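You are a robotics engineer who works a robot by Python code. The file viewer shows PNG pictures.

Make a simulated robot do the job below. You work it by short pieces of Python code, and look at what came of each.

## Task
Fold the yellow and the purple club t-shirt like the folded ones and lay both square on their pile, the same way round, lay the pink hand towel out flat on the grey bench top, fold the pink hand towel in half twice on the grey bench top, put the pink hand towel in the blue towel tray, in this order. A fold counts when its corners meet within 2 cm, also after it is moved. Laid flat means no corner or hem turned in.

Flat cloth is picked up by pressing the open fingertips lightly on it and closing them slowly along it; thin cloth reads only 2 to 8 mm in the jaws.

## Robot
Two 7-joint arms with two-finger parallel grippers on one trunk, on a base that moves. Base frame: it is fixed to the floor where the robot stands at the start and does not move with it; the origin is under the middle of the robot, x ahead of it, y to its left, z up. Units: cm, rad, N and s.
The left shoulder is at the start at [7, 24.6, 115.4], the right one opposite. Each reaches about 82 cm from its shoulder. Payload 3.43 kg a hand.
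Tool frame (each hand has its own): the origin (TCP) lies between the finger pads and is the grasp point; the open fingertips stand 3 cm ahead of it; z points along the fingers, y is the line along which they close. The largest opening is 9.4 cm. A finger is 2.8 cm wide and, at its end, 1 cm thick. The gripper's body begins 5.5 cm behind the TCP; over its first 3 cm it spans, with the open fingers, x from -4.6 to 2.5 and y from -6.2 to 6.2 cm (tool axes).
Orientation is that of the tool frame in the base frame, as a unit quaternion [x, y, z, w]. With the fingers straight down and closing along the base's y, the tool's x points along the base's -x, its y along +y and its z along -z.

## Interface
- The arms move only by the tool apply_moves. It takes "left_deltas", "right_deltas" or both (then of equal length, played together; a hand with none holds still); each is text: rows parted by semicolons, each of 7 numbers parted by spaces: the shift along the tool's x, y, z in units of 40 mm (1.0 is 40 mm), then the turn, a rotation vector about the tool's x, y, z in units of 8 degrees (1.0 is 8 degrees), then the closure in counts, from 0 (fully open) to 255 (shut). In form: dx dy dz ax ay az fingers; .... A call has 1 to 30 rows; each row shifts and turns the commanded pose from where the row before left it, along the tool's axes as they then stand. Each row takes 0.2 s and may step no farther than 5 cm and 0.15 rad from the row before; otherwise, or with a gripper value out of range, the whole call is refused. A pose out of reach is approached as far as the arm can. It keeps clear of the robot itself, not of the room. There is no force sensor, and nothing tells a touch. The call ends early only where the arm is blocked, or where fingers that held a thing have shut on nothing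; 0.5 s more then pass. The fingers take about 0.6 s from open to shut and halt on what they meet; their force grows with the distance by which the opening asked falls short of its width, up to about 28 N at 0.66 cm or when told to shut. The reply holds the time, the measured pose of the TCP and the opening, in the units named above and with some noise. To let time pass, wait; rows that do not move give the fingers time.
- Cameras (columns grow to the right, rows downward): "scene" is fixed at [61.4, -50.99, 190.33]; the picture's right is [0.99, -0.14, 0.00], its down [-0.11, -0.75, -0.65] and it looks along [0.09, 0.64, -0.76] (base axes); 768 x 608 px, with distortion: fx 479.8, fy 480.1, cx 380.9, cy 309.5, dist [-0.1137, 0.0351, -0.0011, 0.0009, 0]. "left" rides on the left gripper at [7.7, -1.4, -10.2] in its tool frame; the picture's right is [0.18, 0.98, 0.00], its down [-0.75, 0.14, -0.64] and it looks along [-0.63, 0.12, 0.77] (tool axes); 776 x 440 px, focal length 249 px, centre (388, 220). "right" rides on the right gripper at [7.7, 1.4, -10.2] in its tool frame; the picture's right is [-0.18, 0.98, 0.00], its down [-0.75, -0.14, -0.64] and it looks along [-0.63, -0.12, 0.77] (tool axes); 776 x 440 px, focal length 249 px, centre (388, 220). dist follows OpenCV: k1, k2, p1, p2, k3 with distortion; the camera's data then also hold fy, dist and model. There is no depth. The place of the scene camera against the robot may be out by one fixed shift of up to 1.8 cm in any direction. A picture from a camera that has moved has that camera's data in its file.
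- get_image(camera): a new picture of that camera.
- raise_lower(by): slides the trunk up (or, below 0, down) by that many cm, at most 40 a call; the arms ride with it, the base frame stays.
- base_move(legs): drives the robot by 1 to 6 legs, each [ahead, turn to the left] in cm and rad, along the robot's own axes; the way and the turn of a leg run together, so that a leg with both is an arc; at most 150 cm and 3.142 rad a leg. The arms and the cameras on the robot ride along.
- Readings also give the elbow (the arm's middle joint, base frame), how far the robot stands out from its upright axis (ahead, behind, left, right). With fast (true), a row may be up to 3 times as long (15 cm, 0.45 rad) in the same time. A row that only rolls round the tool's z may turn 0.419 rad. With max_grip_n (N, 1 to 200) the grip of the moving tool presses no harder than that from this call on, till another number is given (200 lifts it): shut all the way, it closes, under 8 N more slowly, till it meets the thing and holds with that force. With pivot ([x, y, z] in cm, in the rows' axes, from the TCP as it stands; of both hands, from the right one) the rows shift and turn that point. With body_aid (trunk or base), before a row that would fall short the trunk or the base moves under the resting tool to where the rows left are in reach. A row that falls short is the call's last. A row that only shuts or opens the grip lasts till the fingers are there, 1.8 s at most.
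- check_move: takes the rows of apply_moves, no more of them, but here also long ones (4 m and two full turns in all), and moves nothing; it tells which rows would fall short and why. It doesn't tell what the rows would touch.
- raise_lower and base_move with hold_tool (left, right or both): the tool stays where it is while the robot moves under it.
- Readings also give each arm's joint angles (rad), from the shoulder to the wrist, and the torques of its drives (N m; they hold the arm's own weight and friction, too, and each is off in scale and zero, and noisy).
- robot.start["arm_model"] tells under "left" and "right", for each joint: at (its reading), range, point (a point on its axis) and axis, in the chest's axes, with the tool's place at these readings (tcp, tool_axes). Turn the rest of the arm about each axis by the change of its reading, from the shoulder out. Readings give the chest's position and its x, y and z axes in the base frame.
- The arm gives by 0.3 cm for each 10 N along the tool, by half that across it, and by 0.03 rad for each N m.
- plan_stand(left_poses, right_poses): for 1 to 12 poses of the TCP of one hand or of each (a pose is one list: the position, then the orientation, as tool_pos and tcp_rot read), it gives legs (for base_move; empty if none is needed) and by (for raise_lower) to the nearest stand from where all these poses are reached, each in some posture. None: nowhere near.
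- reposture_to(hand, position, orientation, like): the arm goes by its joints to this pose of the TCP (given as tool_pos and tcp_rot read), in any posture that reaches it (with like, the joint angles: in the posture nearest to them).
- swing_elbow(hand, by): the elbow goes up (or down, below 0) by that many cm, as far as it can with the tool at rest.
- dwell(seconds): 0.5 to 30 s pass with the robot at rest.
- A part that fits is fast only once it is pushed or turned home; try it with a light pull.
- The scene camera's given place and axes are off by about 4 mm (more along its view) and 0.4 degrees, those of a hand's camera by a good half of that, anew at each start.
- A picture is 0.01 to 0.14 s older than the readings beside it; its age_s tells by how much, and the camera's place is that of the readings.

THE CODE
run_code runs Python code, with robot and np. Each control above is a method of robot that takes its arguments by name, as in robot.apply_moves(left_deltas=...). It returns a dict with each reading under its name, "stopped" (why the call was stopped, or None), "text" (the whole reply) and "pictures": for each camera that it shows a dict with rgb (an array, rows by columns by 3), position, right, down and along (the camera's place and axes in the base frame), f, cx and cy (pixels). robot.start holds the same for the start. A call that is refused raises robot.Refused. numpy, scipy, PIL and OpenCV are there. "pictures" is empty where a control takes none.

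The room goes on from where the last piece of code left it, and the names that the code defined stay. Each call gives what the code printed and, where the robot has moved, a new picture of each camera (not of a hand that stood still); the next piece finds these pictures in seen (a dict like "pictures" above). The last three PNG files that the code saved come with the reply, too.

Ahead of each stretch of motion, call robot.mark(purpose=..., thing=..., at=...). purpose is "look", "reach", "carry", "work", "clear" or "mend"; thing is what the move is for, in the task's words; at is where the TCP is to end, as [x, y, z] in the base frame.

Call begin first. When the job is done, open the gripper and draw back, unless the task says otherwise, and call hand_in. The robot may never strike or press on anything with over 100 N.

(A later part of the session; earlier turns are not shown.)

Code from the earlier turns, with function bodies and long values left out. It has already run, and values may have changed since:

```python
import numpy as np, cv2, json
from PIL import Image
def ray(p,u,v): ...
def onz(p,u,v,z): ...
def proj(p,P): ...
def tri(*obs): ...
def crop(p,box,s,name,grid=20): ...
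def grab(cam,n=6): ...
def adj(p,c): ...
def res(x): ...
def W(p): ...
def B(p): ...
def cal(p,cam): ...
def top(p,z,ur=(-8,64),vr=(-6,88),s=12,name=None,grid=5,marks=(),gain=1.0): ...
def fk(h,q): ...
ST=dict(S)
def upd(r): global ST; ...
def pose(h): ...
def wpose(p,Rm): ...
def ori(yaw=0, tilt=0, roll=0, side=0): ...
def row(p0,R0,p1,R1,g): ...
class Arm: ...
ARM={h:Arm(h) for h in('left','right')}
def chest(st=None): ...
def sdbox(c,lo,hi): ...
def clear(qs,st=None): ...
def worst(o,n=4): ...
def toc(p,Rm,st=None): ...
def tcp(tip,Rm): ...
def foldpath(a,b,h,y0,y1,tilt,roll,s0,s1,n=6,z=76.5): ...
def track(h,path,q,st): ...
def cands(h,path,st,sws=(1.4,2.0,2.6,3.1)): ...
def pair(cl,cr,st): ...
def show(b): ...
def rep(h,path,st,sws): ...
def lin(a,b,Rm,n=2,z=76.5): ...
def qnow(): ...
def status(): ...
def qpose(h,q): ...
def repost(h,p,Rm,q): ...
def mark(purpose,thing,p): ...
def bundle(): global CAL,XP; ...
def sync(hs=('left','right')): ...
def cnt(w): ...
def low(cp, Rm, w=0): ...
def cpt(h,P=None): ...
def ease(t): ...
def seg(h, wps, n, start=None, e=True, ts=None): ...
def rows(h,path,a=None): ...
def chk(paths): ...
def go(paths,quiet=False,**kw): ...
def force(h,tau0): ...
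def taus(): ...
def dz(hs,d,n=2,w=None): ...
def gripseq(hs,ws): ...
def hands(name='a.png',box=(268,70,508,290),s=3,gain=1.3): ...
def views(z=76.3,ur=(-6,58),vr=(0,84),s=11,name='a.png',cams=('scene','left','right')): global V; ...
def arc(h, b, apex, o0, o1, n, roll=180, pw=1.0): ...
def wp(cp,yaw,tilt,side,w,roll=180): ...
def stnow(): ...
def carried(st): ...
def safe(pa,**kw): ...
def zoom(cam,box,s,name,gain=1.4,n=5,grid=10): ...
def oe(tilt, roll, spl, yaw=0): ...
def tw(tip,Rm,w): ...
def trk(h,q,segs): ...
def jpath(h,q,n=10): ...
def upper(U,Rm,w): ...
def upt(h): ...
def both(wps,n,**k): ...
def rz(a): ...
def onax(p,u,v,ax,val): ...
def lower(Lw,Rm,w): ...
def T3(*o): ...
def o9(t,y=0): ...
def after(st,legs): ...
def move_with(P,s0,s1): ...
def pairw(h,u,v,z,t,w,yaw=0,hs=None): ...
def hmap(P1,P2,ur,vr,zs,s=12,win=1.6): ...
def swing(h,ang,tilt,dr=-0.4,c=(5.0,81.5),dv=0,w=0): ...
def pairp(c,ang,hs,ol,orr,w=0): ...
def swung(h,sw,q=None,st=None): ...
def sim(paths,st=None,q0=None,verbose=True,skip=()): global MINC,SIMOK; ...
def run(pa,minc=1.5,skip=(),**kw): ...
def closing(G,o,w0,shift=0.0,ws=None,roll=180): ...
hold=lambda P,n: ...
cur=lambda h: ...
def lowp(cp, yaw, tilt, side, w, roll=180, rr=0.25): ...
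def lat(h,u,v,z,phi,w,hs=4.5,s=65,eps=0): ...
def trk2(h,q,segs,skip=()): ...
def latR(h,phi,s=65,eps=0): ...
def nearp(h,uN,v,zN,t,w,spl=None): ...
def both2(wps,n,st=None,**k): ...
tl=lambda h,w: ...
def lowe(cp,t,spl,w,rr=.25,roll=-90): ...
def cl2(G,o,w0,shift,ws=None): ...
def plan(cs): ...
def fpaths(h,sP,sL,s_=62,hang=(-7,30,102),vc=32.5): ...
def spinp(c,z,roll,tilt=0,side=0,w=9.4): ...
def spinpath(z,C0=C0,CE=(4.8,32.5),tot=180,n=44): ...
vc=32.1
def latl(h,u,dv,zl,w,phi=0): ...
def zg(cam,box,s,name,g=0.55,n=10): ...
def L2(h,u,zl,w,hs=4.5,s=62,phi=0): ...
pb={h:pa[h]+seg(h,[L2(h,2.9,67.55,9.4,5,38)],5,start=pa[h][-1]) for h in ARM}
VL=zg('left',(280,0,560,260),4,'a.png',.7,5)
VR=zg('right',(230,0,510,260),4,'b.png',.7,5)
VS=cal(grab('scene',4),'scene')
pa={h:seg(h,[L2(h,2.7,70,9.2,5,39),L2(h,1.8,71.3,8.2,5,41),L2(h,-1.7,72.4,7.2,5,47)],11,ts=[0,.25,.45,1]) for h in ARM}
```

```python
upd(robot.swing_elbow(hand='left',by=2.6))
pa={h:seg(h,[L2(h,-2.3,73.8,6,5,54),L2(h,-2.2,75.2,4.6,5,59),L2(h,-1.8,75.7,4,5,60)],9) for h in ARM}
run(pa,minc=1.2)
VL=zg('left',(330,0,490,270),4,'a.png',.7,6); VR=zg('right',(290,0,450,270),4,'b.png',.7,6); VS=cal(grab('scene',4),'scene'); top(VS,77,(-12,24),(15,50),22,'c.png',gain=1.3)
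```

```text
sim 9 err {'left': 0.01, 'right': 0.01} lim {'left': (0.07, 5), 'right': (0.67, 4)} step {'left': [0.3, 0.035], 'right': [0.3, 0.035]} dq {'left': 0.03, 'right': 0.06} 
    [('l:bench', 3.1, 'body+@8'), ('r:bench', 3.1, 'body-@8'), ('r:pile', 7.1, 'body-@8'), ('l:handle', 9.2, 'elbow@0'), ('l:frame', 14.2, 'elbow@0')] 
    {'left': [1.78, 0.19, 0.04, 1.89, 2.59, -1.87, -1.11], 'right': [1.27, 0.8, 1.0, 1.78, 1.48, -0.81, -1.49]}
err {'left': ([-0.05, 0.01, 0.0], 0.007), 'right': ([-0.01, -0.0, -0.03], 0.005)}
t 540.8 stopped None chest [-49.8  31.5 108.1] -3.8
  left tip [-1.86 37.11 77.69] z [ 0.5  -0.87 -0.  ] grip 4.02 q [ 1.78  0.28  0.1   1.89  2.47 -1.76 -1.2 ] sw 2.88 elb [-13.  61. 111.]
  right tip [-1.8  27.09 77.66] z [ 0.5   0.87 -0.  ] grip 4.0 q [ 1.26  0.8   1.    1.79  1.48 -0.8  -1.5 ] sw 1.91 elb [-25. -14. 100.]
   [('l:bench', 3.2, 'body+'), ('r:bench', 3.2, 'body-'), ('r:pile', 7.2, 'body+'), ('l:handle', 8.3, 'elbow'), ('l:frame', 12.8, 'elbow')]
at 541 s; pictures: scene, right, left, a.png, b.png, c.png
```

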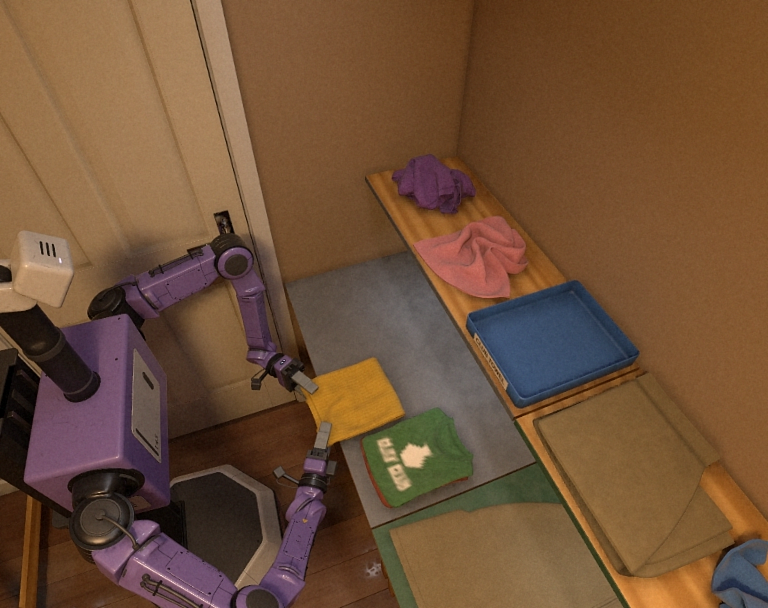

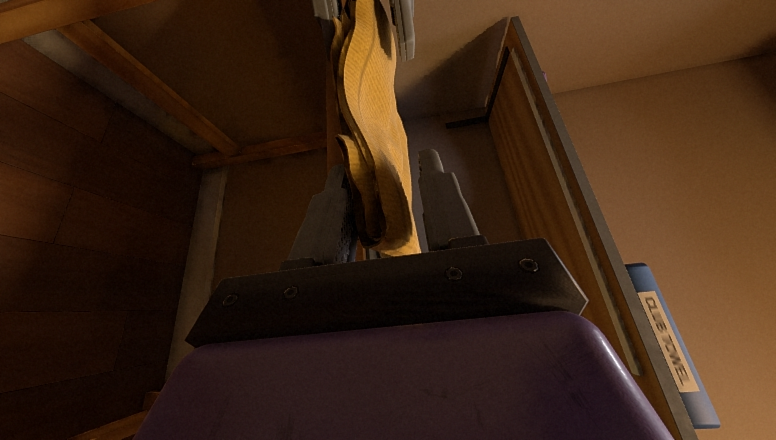

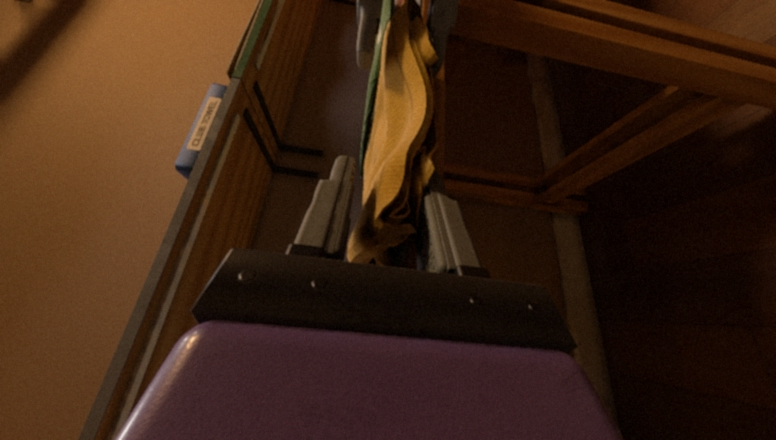

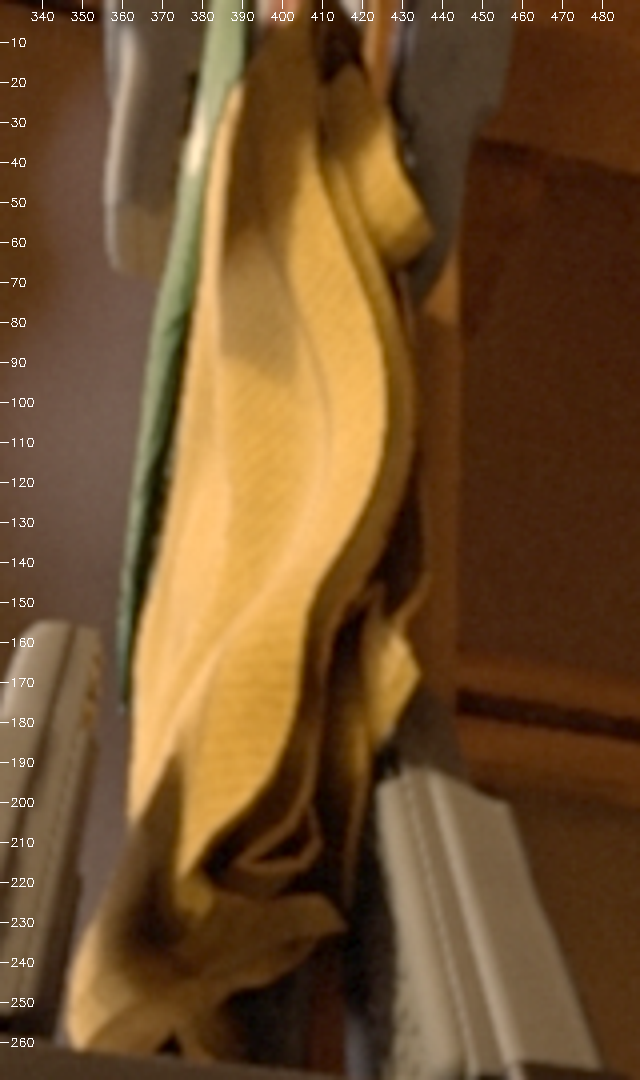

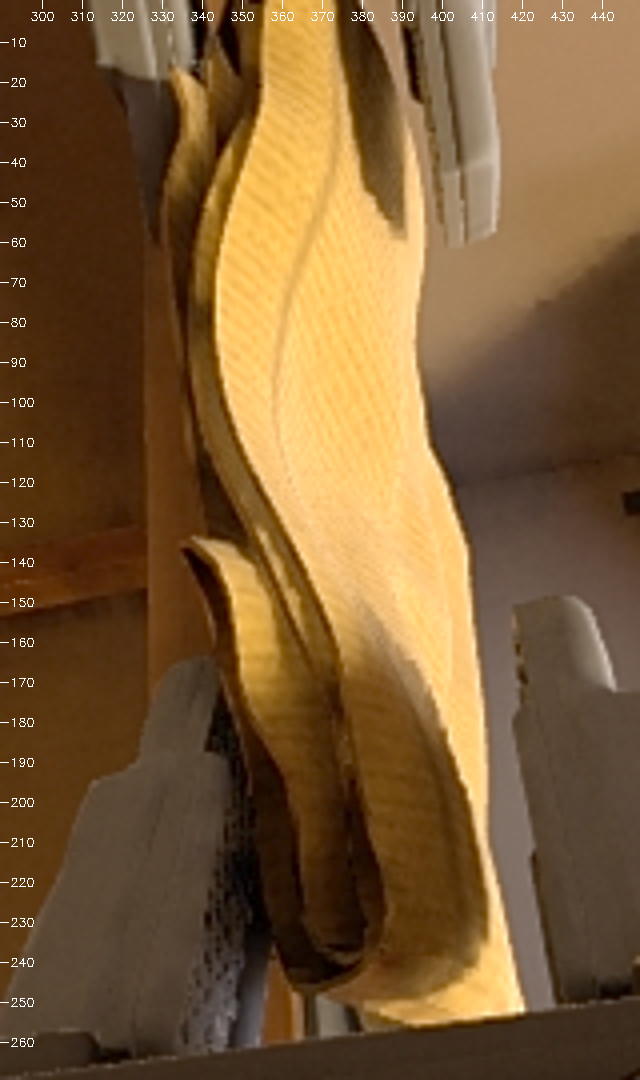

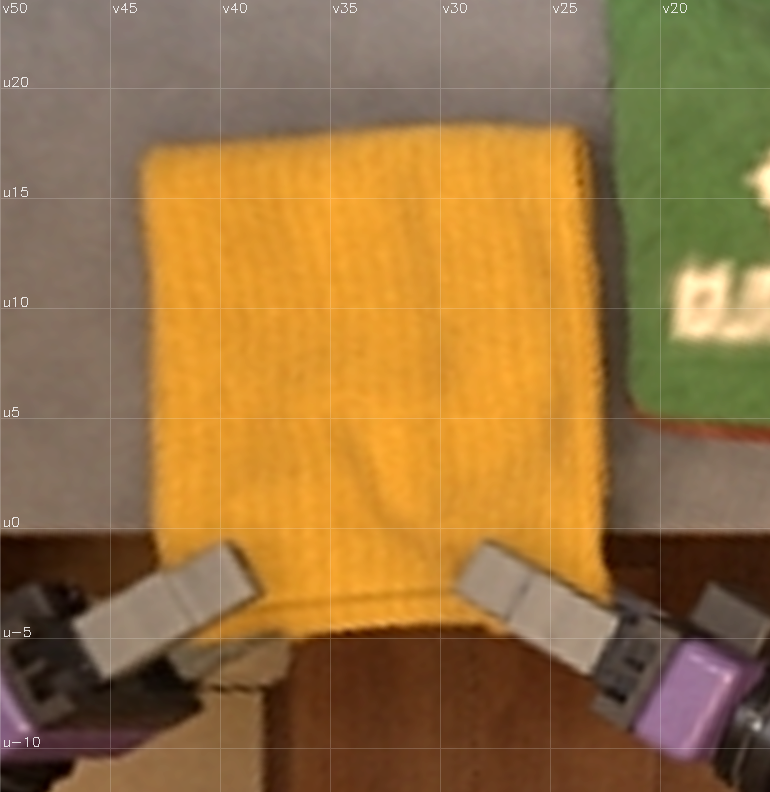

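```python
print('neck L',T3((VL,434,166),(VR,333,17)))
print('flap R end',T3((VL,437,57),(VR,334,135)))
print('shoulder L on z=76',onax(VL,416,231,2,76.0).round(1),onax(VL,416,231,2,76.5).round(1),[onax(VL,416,231,1,v).round(1) for v in(40.5,41,41.5)])
print('hem L',[onax(VL,380,226,1,v).round(1) for v in(40.5,41,41.5)], onax(VS,*proj(VS,W(np.array([-5.3,41.2,77]))),2,78).round(1))
print('hem R',[onax(VR,380,243,1,v).round(1) for v in(22.5,23,23.5)])
print('R side below',[onax(VR,385,252,1,v).round(1) for v in(22.5,23,23.5)])
VL=zg('left',(390,0,460,90),11,'a.png',.55,14); VR=zg('right',(325,110,425,265),7,'b.png',.5,14)
```

```text
neck L (array([-4.8, 37.3, 75.7]), [0.04, 0.04])
flap R end (array([-4.2, 28.6, 75.4]), [0.03, 0.03])
shoulder L on z=76 [-3.  40.3 76. ] [-5.  41.  76.5] [array([-3.5, 40.5, 76.1]), array([-5. , 41. , 76.5]), array([-6.4, 41.5, 76.9])]
hem L [array([-3.6, 40.5, 78. ]), array([-5. , 41. , 78.1]), array([-6.4, 41.5, 78.3])] [-5.3 40.6 78. ]
hem R [array([-3. , 22.5, 77.2]), array([-1.2, 23. , 76.9]), array([ 0.7, 23.5, 76.6])]
R side below [array([-0.9, 22.5, 77.1]), array([ 1.3, 23. , 76.8]), array([ 3.5, 23.5, 76.5])]
at 541 s; pictures: a.png, b.png
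```

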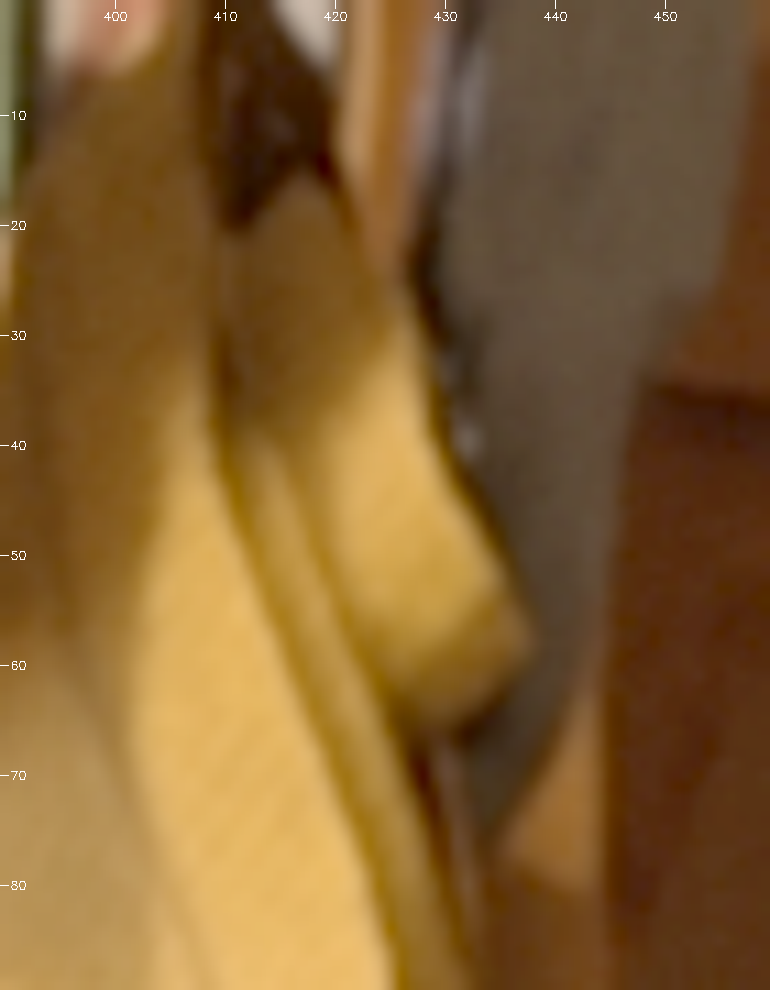

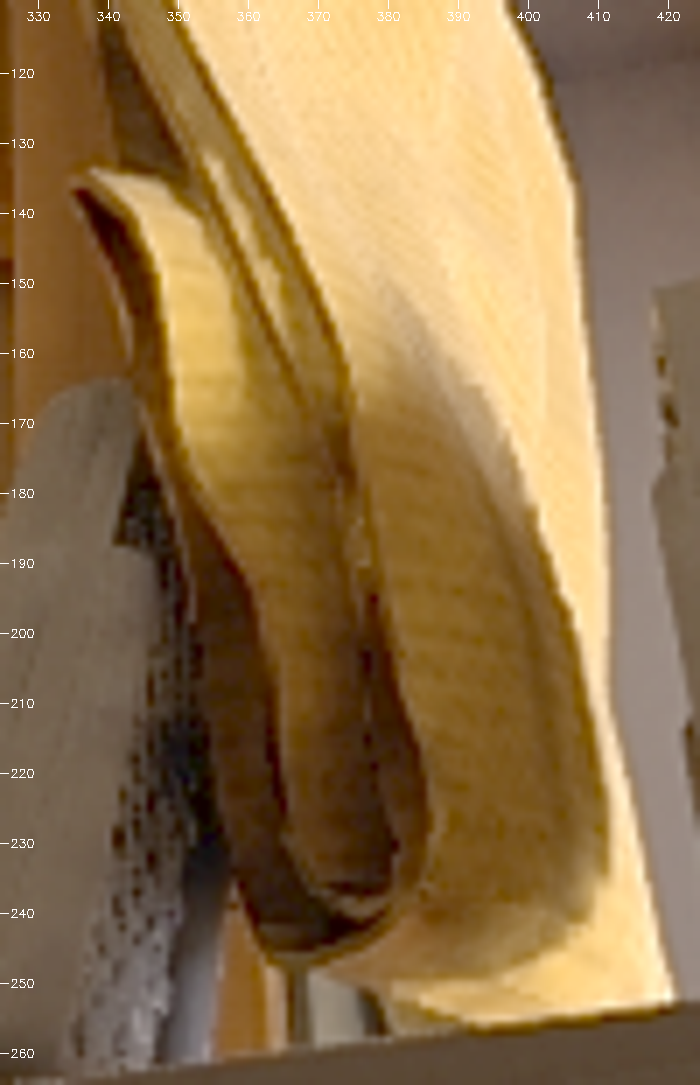

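```python
import contextlib
@contextlib.contextmanager
def soft(m=.33):
    old={h:(ARM[h].lo.copy(),ARM[h].hi.copy()) for h in ARM}
    for h in ARM:
        for j in(4,): ARM[h].hi[j]-=m; ARM[h].lo[j]+=m
    try: yield
    finally:
        for h in ARM: ARM[h].lo[:],ARM[h].hi[:]=old[h]
def LQ(h,u,z,th,w,hs=5.2,s=55):
    t=np.radians(th); return lat(h,u-np.sin(t)*w/2,vc,z+np.cos(t)*w/2,-th,w,hs=hs,s=s)
PU={'left':-4.8,'right':-5.8}; TH={'left':45,'right':60}
p1={h:[LQ(h,-1.8,75.8,0,w,5,60) for w in(3.2,2.4,1.7,1.1)]+[(*LQ(h,-1.8,75.8,0,.8,5,60)[:2],0)]*2 for h in ARM}
p2={h:seg(h,[(*LQ(h,PU[h],75.9,0,.8,5,60)[:2],0)],6,start=p1[h][-1]) for h in ARM}
p3={h:seg(h,[LQ(h,PU[h],75.8,0,3.2,5,60),LQ(h,-2.6,75.7,3,3.2,5.2,58),LQ(h,-2.3,75.2,TH[h]/2,3.2,s=56),LQ(h,-2.0,74.6,TH[h],3.2)],19,start=p2[h][-1],ts=[0,.17,.42,.7,1]) for h in ARM}
with soft():
    q1=sim({h:p1[h]+p2[h] for h in ARM}); q2=sim(p3,None,q1)
    p4={h:seg(h,[lat(h,-3,vc,80,0,0,hs=5.2,s=55),lat(h,-1,vc,88,35,0,hs=5.2,s=55),lat(h,-2,vc,96,70,0,hs=5.2,s=55),lat(h,-5,30,102,90,0,hs=5.2,s=55)],26,start=p3[h][-1]) for h in ARM}
    q3=sim(p4,None,q2)
```

```text
sim 12 err {'left': 0.01, 'right': 0} lim {'left': (0.05, 5), 'right': (0.65, 4)} step {'left': [0.6, 0], 'right': [0.9, 0]} dq {'left': 0.02, 'right': 0.03} 
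    [('l:bench', 3.1, 'body+@4'), ('r:bench', 3.1, 'body-@4'), ('r:pile', 7.1, 'body+@4'), ('l:handle', 7.6, 'elbow@11'), ('l:frame', 12.5, 'elbow@11')] 
    {'left': [1.72, 0.29, 0.11, 1.93, 2.48, -1.81, -1.25], 'right': [1.2, 0.84, 0.99, 1.86, 1.5, -0.84, -1.6]}
sim 19 err {'left': 0.01, 'right': 0} lim {'left': (0.01, 5), 'right': (0.62, 4)} step {'left': [0.8, 0.085], 'right': [1.1, 0.118]} dq {'left': 0.05, 'right': 0.1} 
    [('r:bench', 0.7, 'body-@18'), ('l:bench', 1.8, 'body+@18'), ('r:pile', 4.3, 'body-@18'), ('l:handle', 6.6, 'elbow@12'), ('l:frame', 11.7, 'elbow@12')] 
    {'left': [1.36, 0.32, 0.29, 1.46, 2.5, -2.24, -1.58], 'right': [0.88, 0.49, 1.2, 1.14, 1.35, -1.67, -1.79]}
sim 26 err {'left': 0, 'right': 0.01} lim {'left': (0.0, 5), 'right': (0.0, 5)} step {'left': [1.8, 0.132], 'right': [2.0, 0.156]} dq {'left': 0.24, 'right': 0.15} 
    [('r:bench', 0.9, 'body-@0'), ('l:bench', 2.0, 'body+@0'), ('r:pile', 4.6, 'body-@0'), ('l:handle', 6.1, 'elbow@5'), ('l:frame', 11.1, 'elbow@6')] 
    {'left': [2.89, 0.07, 0.03, 2.08, 1.43, -1.26, 1.31], 'right': [2.23, 0.91, 1.01, 1.95, 2.53, 0.95, -1.41]}
at 541 s; pictures: none, as the robot has not moved
```

```python
mark('reach','yellow club t-shirt',p3['right'][-1][0])
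run({h:p1[h]+p2[h] for h in ARM},minc=1.2,quiet=True); print('grips',ST['left_grip_width'],ST['right_grip_width'])
VS=cal(grab('scene',3),'scene'); top(VS,77,(-12,24),(15,50),22,'c.png',gain=1.3)
p3={h:seg(h,[LQ(h,PU[h],75.75,0,3.2,5,60),LQ(h,-2.6,75.6,3,3.2,5.2,58)],9,ts=[0,.4,1]) for h in ARM}
run(p3,minc=1.2)
VL=zg('left',(330,0,490,270),4,'a.png',.7,6); VR=zg('right',(290,0,450,270),4,'b.png',.7,6)
```

```text
sim 12 err {'left': 0.01, 'right': 0} lim {'left': (0.38, 5), 'right': (0.65, 4)} step {'left': [0.6, 0], 'right': [0.9, 0]} dq {'left': 0.02, 'right': 0.03} 
    [('l:bench', 3.1, 'body+@4'), ('r:bench', 3.1, 'body-@4'), ('r:pile', 7.1, 'body+@4'), ('l:handle', 7.6, 'elbow@11'), ('l:frame', 12.5, 'elbow@11')] 
    {'left': [1.72, 0.29, 0.11, 1.93, 2.48, -1.81, -1.25], 'right': [1.2, 0.84, 0.99, 1.86, 1.5, -0.84, -1.6]}
grips 0.97 0.85
sim 9 err {'left': 0, 'right': 0.01} lim {'left': (0.38, 5), 'right': (0.62, 4)} step {'left': [0.5, 0.015], 'right': [0.8, 0.015]} dq {'left': 0.02, 'right': 0.03} 
    [('l:bench', 4.2, 'body+@8'), ('r:bench', 4.2, 'body-@8'), ('l:handle', 7.1, 'elbow@8'), ('r:pile', 8.2, 'body-@8'), ('l:frame', 11.9, 'elbow@6')] 
    {'left': [1.73, 0.32, 0.13, 1.9, 2.49, -1.8, -1.28], 'right': [1.2, 0.81, 1.03, 1.8, 1.52, -0.85, -1.6]}
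err {'left': ([-0.04, 0.02, -0.04], 0.005), 'right': ([-0.04, -0.12, -0.01], 0.006)}
t 546.1 stopped None chest [-49.8  31.5 108.1] -3.8
  left tip [-2.73 37.32 77.16] z [ 0.53 -0.85  0.03] grip 3.25 q [ 1.72  0.33  0.14  1.89  2.47 -1.79 -1.29] sw 2.83 elb [-13.  63. 109.]
  right tip [-2.72 26.78 77.17] z [0.53 0.85 0.02] grip 3.16 q [ 1.2   0.82  1.03  1.8   1.52 -0.84 -1.6 ] sw 1.88 elb [-26. -14.  99.]
   [('l:bench', 4.2, 'body+'), ('r:bench', 4.3, 'body-'), ('l:handle', 6.8, 'elbow'), ('r:pile', 8.3, 'body-'), ('l:frame', 11.7, 'elbow')]
at 546 s; pictures: scene, right, left, c.png, a.png, b.png
```

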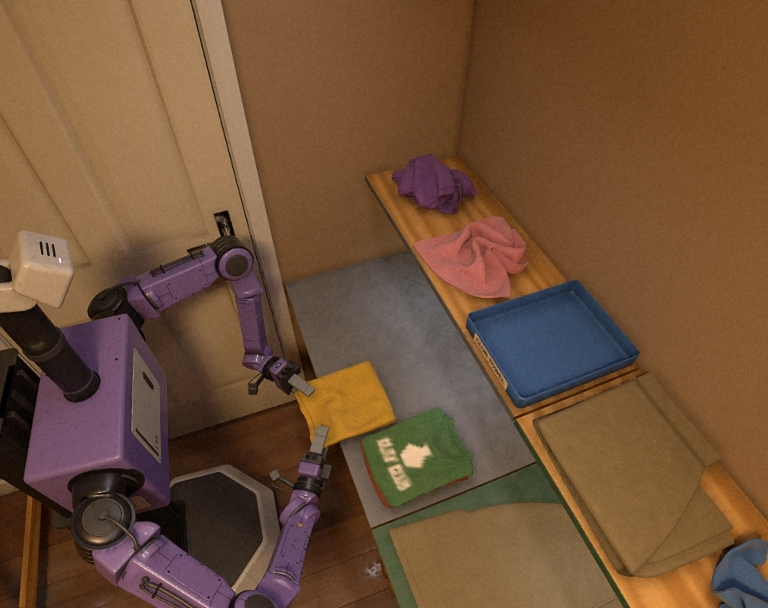

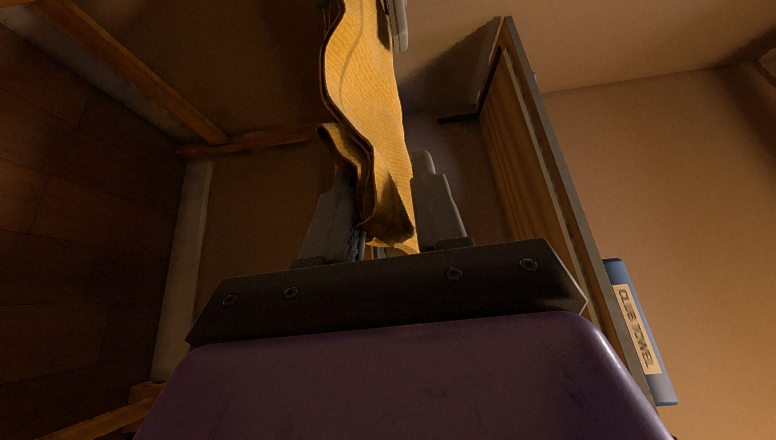

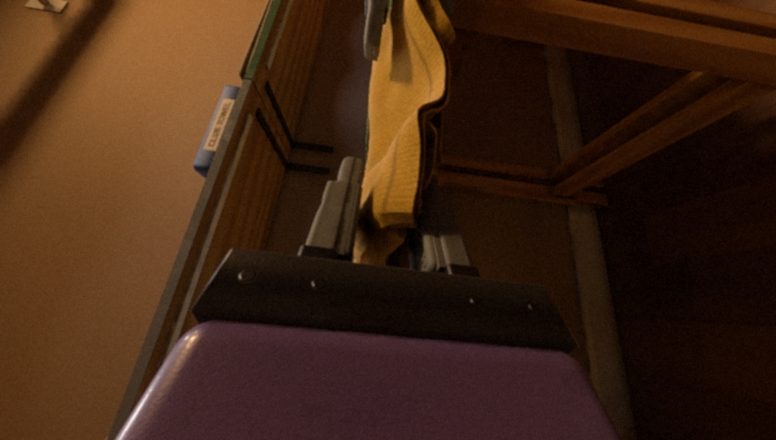

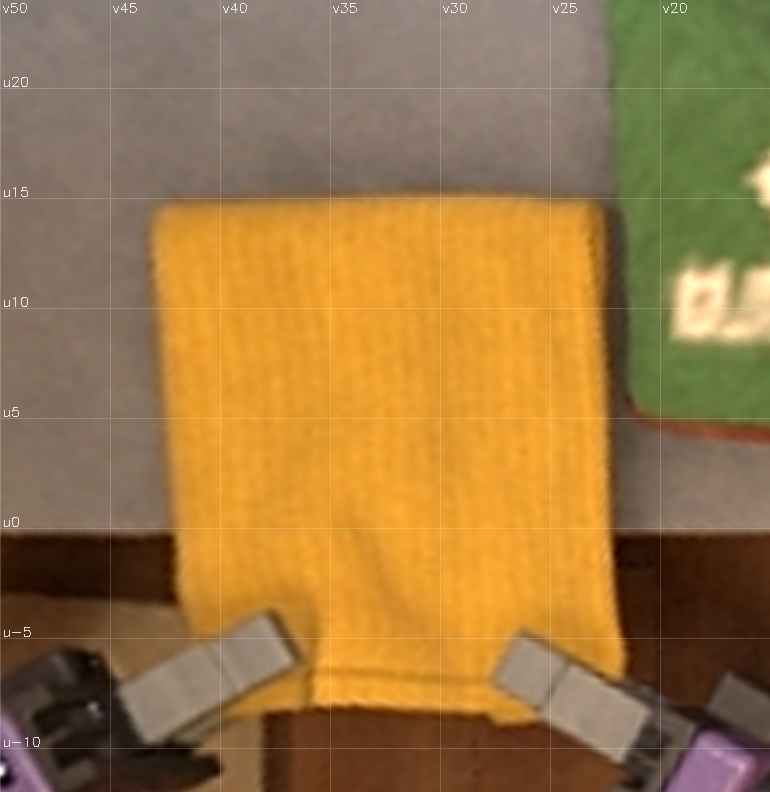

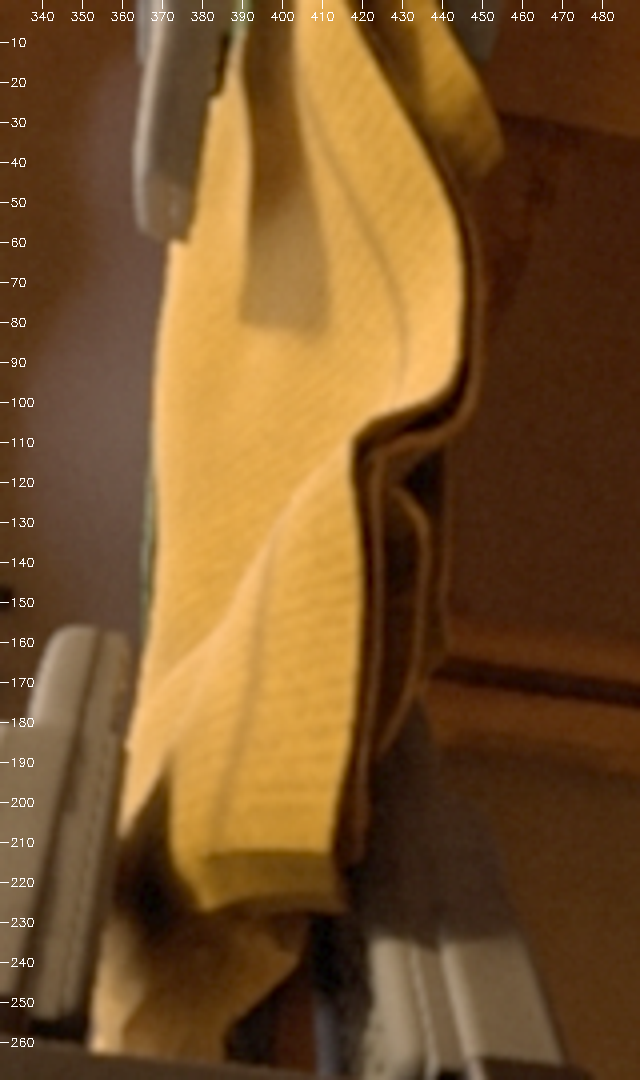

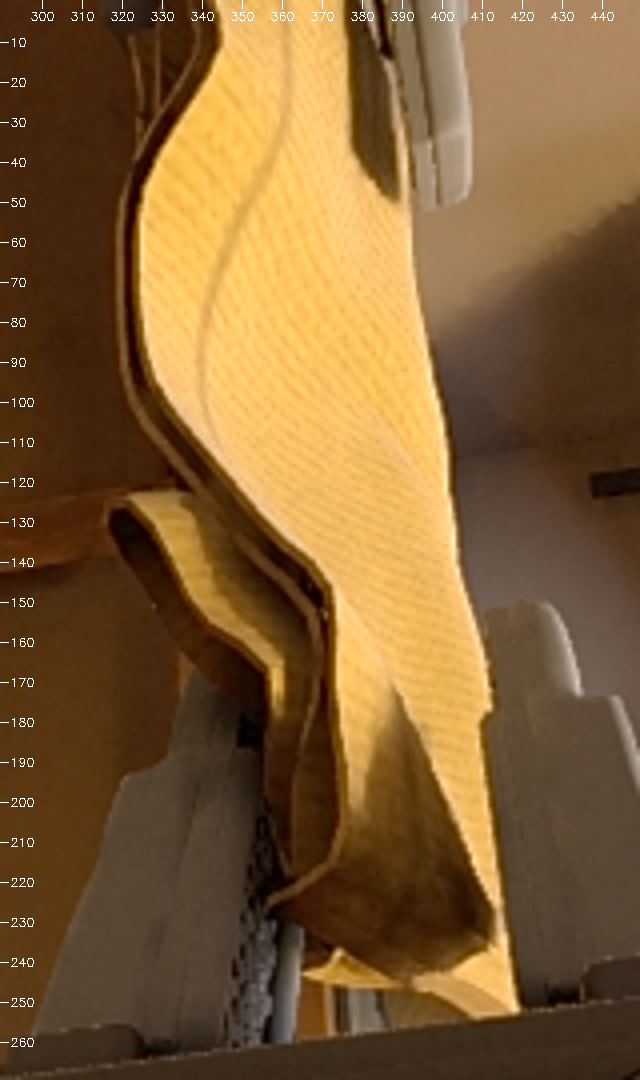

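```python
TH={'left':50,'right':56}
p3={h:seg(h,[LQ(h,-2.3,75.2,TH[h]/2,3.4,s=56),LQ(h,-2.05,74.4,TH[h],3.6)],11) for h in ARM}
run(p3,minc=0.8)
VL=zg('left',(300,0,490,270),4,'a.png',.7,6); VR=zg('right',(290,0,480,270),4,'b.png',.7,6)
```

```text
sim 11 err {'left': 0.01, 'right': 0} lim {'left': (0.38, 5), 'right': (0.73, 4)} step {'left': [0.4, 0.1], 'right': [0.4, 0.112]} dq {'left': 0.06, 'right': 0.09} 
    [('r:bench', 1.2, 'body-@10'), ('l:bench', 1.6, 'body+@10'), ('r:pile', 4.9, 'body-@10'), ('l:handle', 6.1, 'elbow@4'), ('l:frame', 11.2, 'elbow@4')] 
    {'left': [1.32, 0.33, 0.32, 1.4, 2.45, -2.26, -1.63], 'right': [0.89, 0.52, 1.19, 1.2, 1.36, -1.61, -1.79]}
err {'left': ([-0.01, 0.06, -0.01], 0.005), 'right': ([-0.05, -0.03, -0.05], 0.001)}
t 548.7 stopped None chest [-49.8  31.5 108.1] -3.8
  left tip [-3.45 37.35 75.54] z [ 0.36 -0.82  0.44] grip 3.56 q [ 1.32  0.35  0.34  1.4   2.41 -2.23 -1.64] sw 2.68 elb [-15.  63.  98.]
  right tip [-3.59 26.87 75.35] z [0.32 0.82 0.47] grip 3.46 q [ 0.88  0.53  1.2   1.2   1.35 -1.61 -1.79] sw 1.83 elb [-26.  -7.  90.]
   [('r:bench', 1.3, 'body-'), ('l:bench', 1.6, 'body+'), ('r:pile', 5.0, 'body-'), ('l:handle', 6.2, 'elbow'), ('l:frame', 11.6, 'elbow')]
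at 549 s; pictures: scene, right, left, a.png, b.png
```

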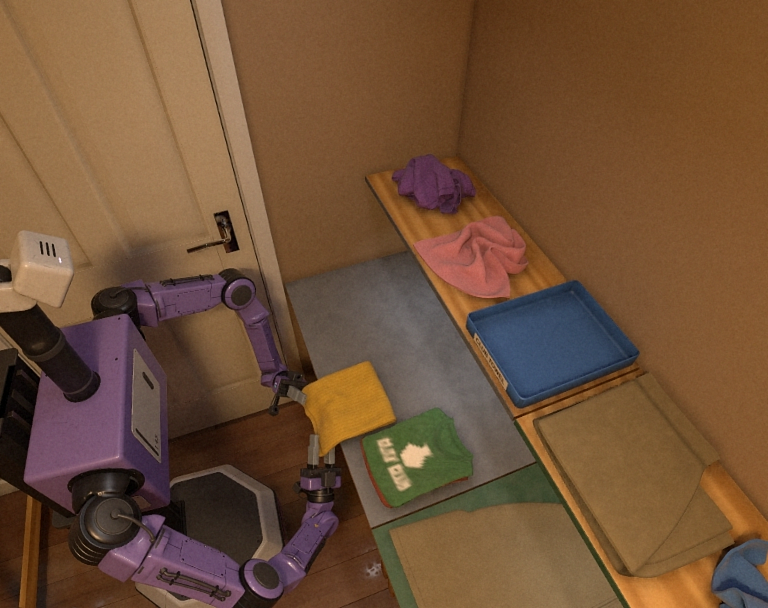

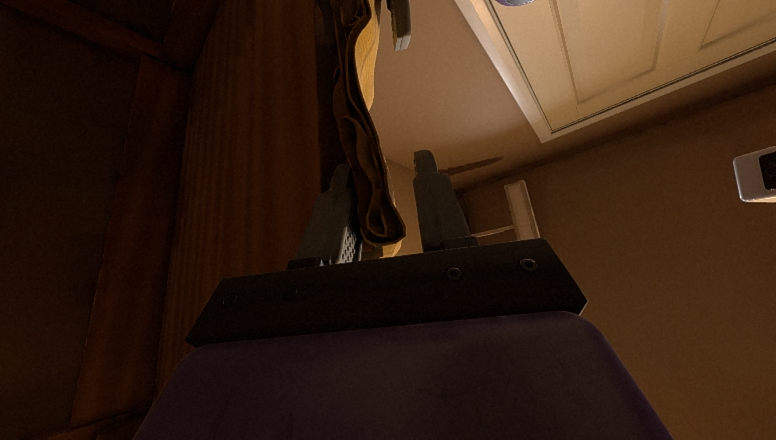

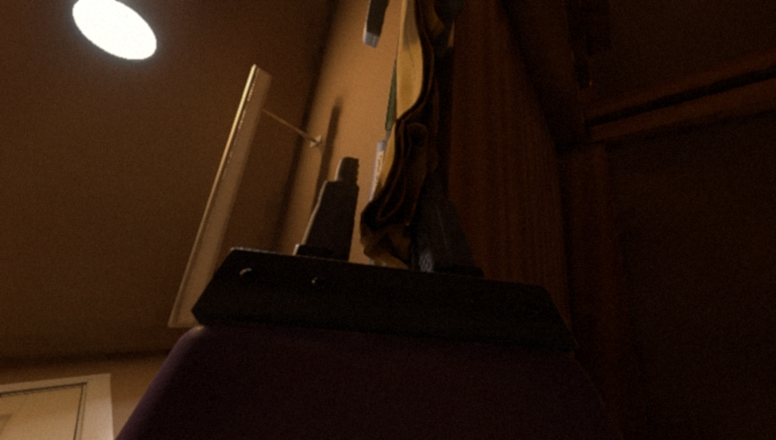

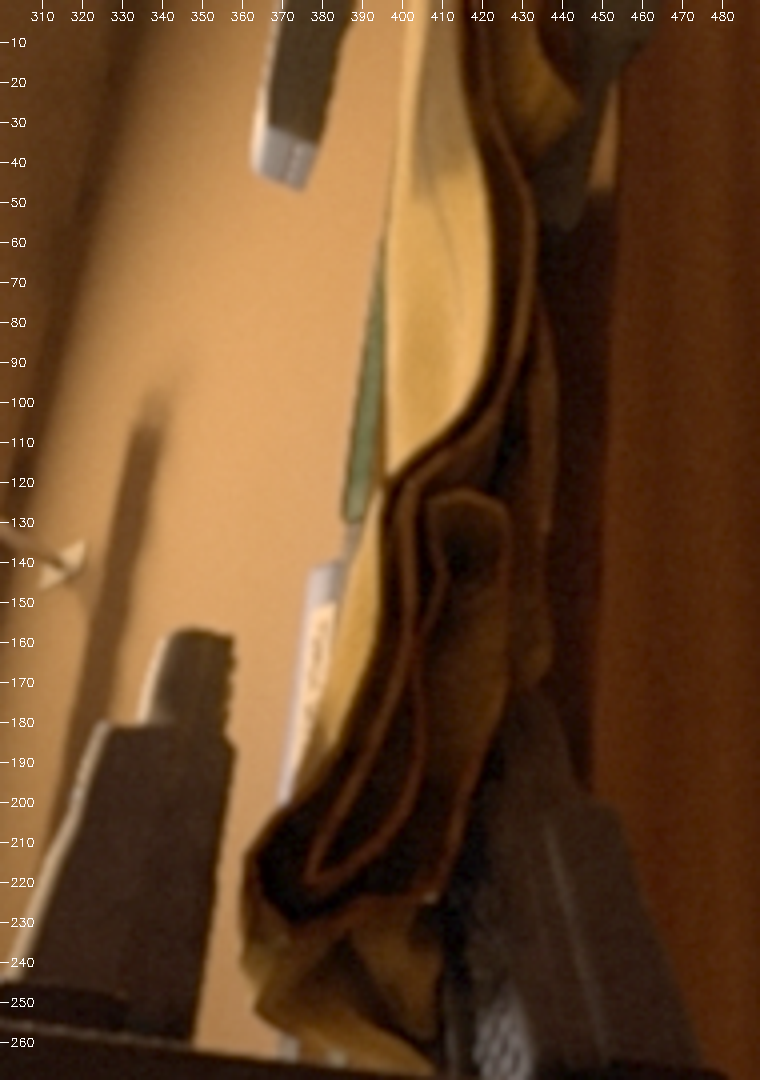

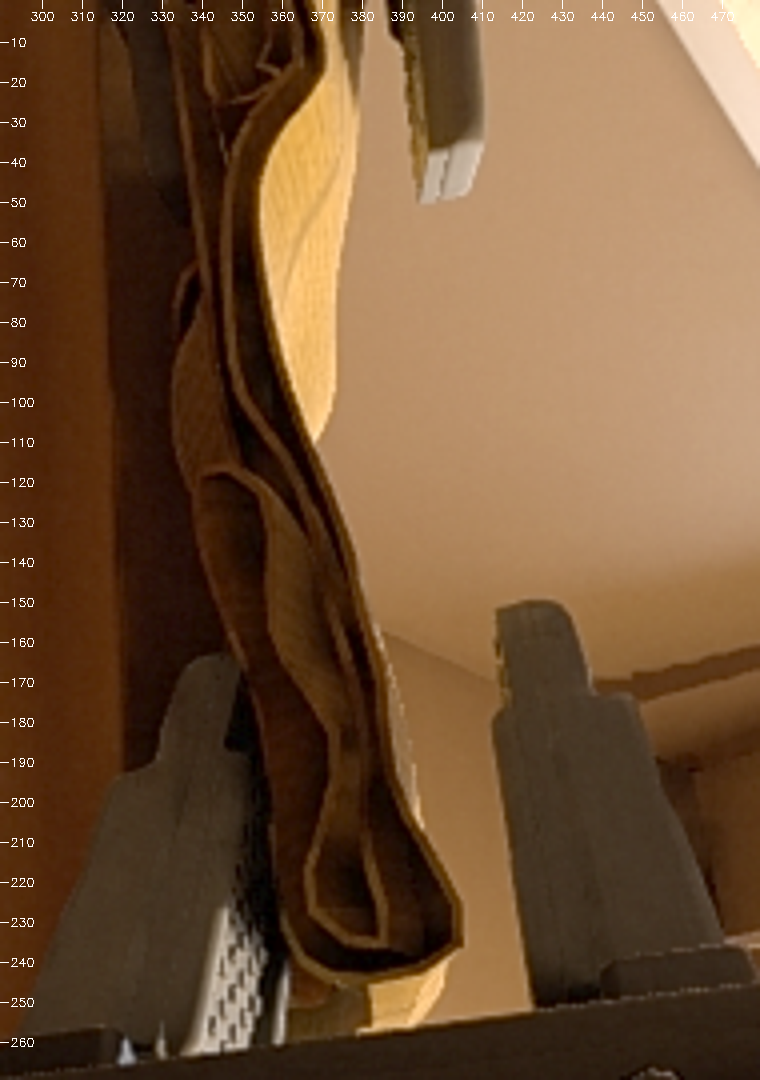

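```python
def zg2(cam,box,s,name,top_=90,n=16):
    p=cal(grab(cam,n),cam); q=dict(p); a=p['rgb'].astype(float); g=a[...,0]*.6+a[...,1]*.4; q['rgb']=np.repeat((255*np.clip(g/top_,0,1)**.7)[...,None],3,2).astype(np.uint8); crop(q,box,s,name,10); return p
VL=zg2('left',(350,0,470,270),4.5,'a.png'); VR=zg2('right',(310,0,430,270),4.5,'b.png')
Image.fromarray(np.hstack([np.array(Image.open('a.png')),np.array(Image.open('b.png'))])).save('a.png')
def along(p,th=53): t=np.radians(th); return round(float(-(p[0])*np.cos(t)-(p[2]-75.8)*np.sin(t)),1)
for nm,a,b in(('flapR',(444,28),(340,119)),('flapL',(424,125),(345,25)),('hem kink',(397,120),(360,22))):
    p,e=T3((VL,*a),(VR,*b)); print(nm,p,e,along(p))
print(B(VL['position']),B(VR['position']))
import os; os.remove('b.png')
```

```text
flapR [-4.2 28.7 71.6] [0.06, 0.06] 5.9
flapL [-4.5 35.2 72.3] [0.08, 0.08] 5.5
hem kink [-5.4 35.3 73. ] [0.35, 0.35] 5.5
[-13.49557497  43.67923301  65.79470943] [-12.56688815  20.24473455  64.68859746]
at 549 s; pictures: a.png
```

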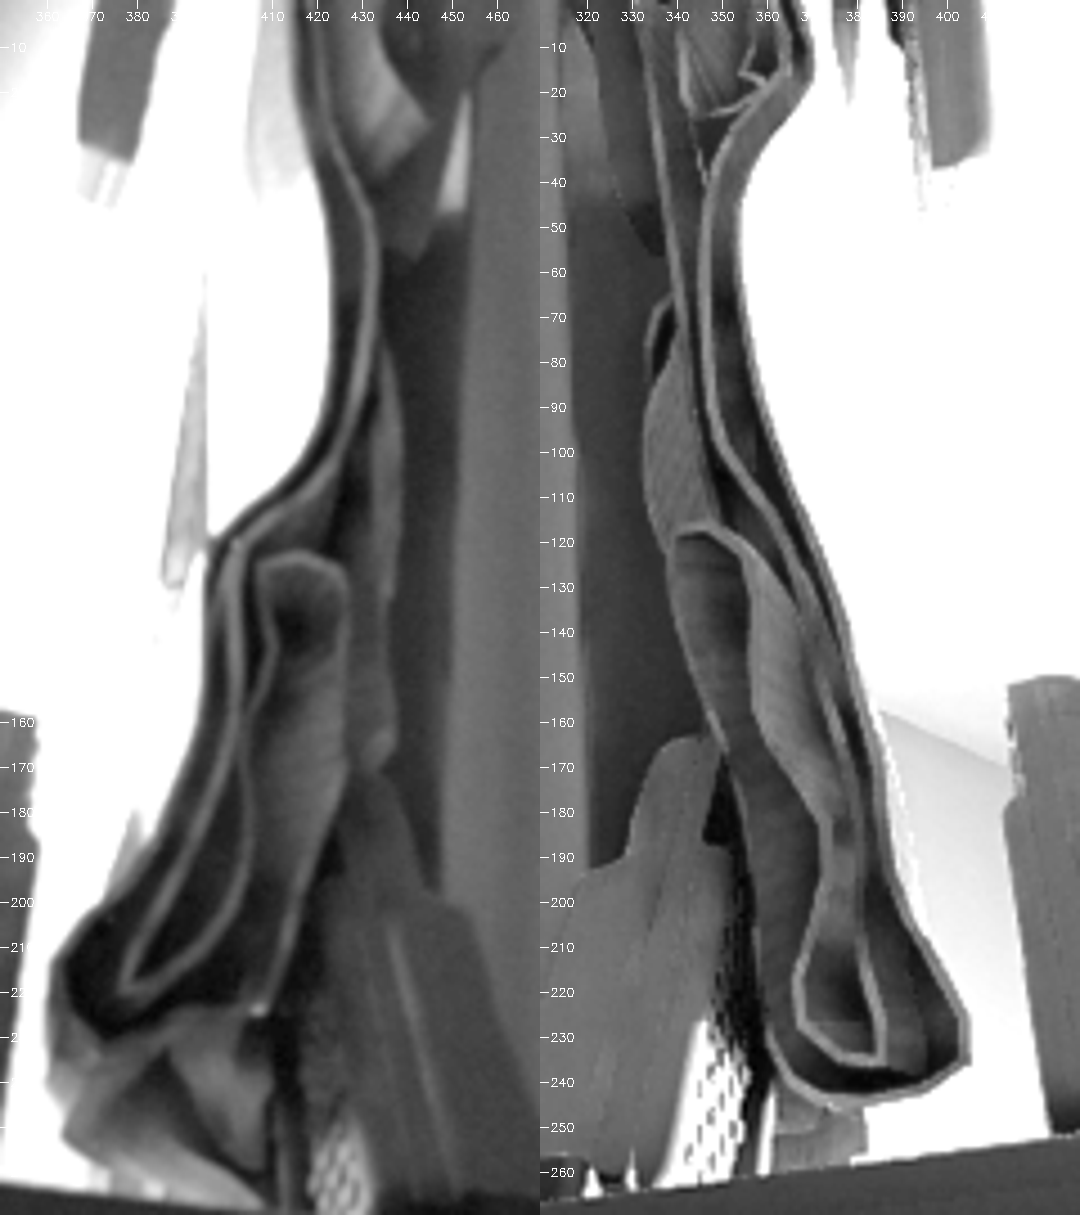

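```python
for nm,P,px,vs in(('neckL',VL,(436,166),(37,37.3,37.6)),('shL',VL,(407,256),(40.8,41.2,41.6)),('hemL',VL,(380,228),(40.2,40.6,41)),('shR',VR,(370,250),(22.6,23,23.4)),('hemR',VR,(378,245),(22,22.4,22.8))):
    print(nm,[(onax(P,*px,1,v).round(1).tolist(),along(onax(P,*px,1,v))) for v in vs])
# collar back edge: right-image points against the left image's epipolar lines
for px in((334,5),(338,45),(342,90)):
    o,d=ray(VR,*px); print(px,[(along(B(o+d*t)),B(o+d*t).round(1).tolist(),proj(VL,o+d*t).round(0).tolist()) for t in np.linspace(15,21,5)/np.linalg.norm(d)])
```

```text
neckL [([-3.3, 37.0, 72.3], 4.8), ([-3.7, 37.3, 72.0], 5.3), ([-4.2, 37.6, 71.7], 5.8)]
shL [([2.3, 40.8, 78.0], -3.1), ([0.1, 41.2, 76.3], -0.5), ([-2.1, 41.6, 74.6], 2.2)]
hemL [([-3.5, 40.2, 75.7], 2.2), ([-4.6, 40.6, 74.5], 3.8), ([-5.8, 41.0, 73.4], 5.4)]
shR [([-1.6, 22.6, 75.4], 1.3), ([0.3, 23.0, 77.2], -1.3), ([2.1, 23.4, 79.0], -3.9)]
hemR [([-5.5, 22.0, 72.1], 6.2), ([-3.8, 22.4, 73.8], 3.9), ([-2.2, 22.8, 75.5], 1.6)]
(334, 5) [(8.3, [-6.2, 32.7, 70.0], [452.0, 38.0]), (7.5, [-5.5, 34.0, 70.6], [447.0, 76.0]), (6.7, [-4.9, 35.2, 71.1], [442.0, 112.0]), (5.9, [-4.2, 36.4, 71.7], [437.0, 144.0]), (5.1, [-3.6, 37.7, 72.2], [433.0, 175.0])]
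(338, 45) [(7.1, [-5.3, 31.8, 70.8], [446.0, 48.0]), (6.2, [-4.6, 33.0, 71.5], [441.0, 82.0]), (5.3, [-3.8, 34.1, 72.1], [437.0, 113.0]), (4.4, [-3.1, 35.3, 72.7], [433.0, 142.0]), (3.4, [-2.4, 36.5, 73.3], [429.0, 168.0])]
(342, 90) [(5.7, [-4.2, 30.5, 71.8], [441.0, 53.0]), (4.7, [-3.4, 31.5, 72.5], [436.0, 83.0]), (3.6, [-2.6, 32.6, 73.2], [432.0, 111.0]), (2.5, [-1.8, 33.6, 73.9], [429.0, 135.0]), (1.5, [-0.9, 34.6, 74.6], [426.0, 158.0])]
at 549 s; pictures: none, as the robot has not moved
```

```python
VS=zoom('scene',(290,350,410,465),8,'c.png',1.4,10); top(VS,77,(-12,24),(15,50),22,'b.png',gain=1.3)
```

```text
at 549 s; pictures: c.png, b.png
```

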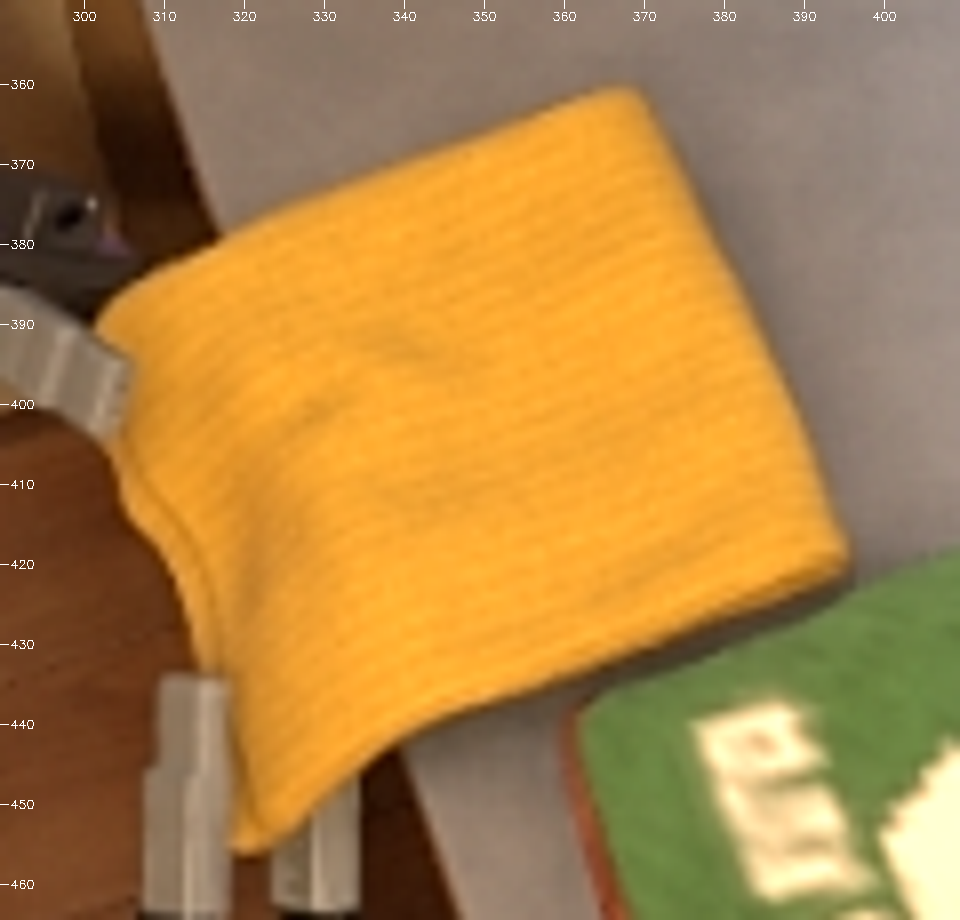

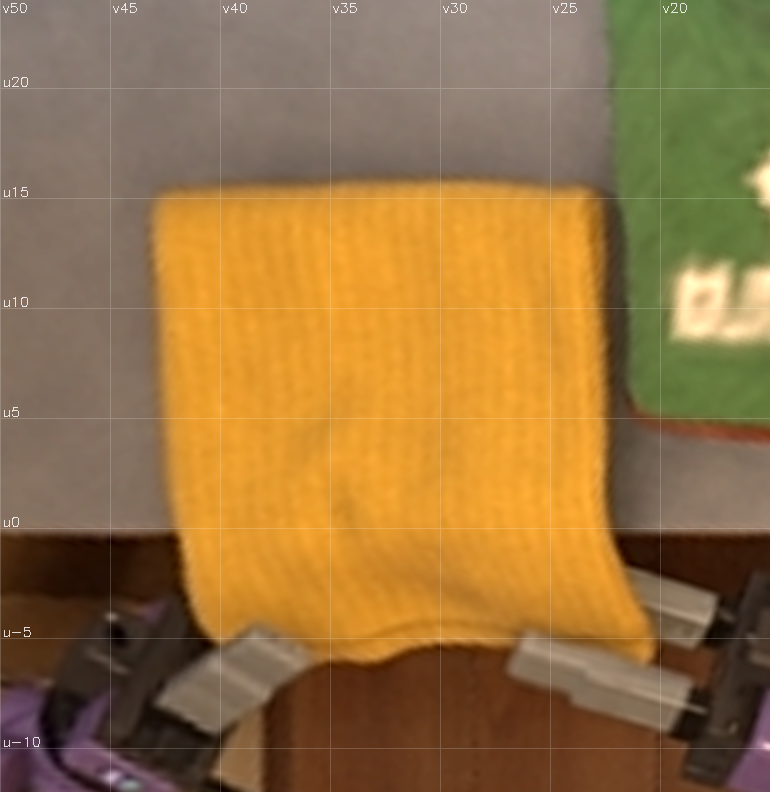

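```python
p5={h:seg(h,[LQ(h,-3.3,72.7,58,4),LQ(h,-3.3,71.2,68,4.6),LQ(h,-1.9,71.6,80,5),LQ(h,-2.15,73.1,80,5)],16) for h in ARM}
with soft():
    q1=sim(p5)
    p4={h:seg(h,[LQ(h,-3.5,74,50,0),lat(h,-4.5,vc,80,0,0,hs=5.2,s=55),lat(h,-2,vc,88,35,0,hs=5.2,s=55),lat(h,-2,vc,96,70,0,hs=5.2,s=55),lat(h,-5,30,102,90,0,hs=5.2,s=55)],34,start=p5[h][-1]) for h in ARM}
    q3=sim(p4,None,q1)
```

```text
sim 16 err {'left': 0.01, 'right': 0.01} lim {'left': (0.12, 5), 'right': (0.54, 4)} step {'left': [0.7, 0.054], 'right': [0.7, 0.049]} dq {'left': 0.06, 'right': 0.09} 
    [('r:bench', 1.0, 'body-@15'), ('l:bench', 1.0, 'body+@15'), ('r:pile', 3.7, 'body-@15'), ('l:handle', 6.3, 'elbow@0'), ('l:frame', 11.7, 'elbow@0')] 
    {'left': [1.08, 0.28, 0.46, 0.95, 2.36, -2.5, -1.73], 'right': [0.78, 0.31, 1.3, 0.75, 1.31, -2.02, -1.76]}
sim 34 err {'left': 0, 'right': 0.01} lim {'left': (0.05, 5), 'right': (0.0, 5)} step {'left': [1.7, 0.122], 'right': [1.7, 0.122]} dq {'left': 0.22, 'right': 0.16} 
    [('r:bench', 1.2, 'body-@0'), ('l:bench', 1.2, 'body+@0'), ('r:pile', 3.9, 'body-@0'), ('l:handle', 4.7, 'elbow@11'), ('l:frame', 9.8, 'elbow@12')] 
    {'left': [2.89, 0.1, 0.04, 2.08, 1.39, -1.23, 1.32], 'right': [2.23, 0.91, 1.01, 1.95, 2.53, 0.95, -1.41]}
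at 549 s; pictures: none, as the robot has not moved
```

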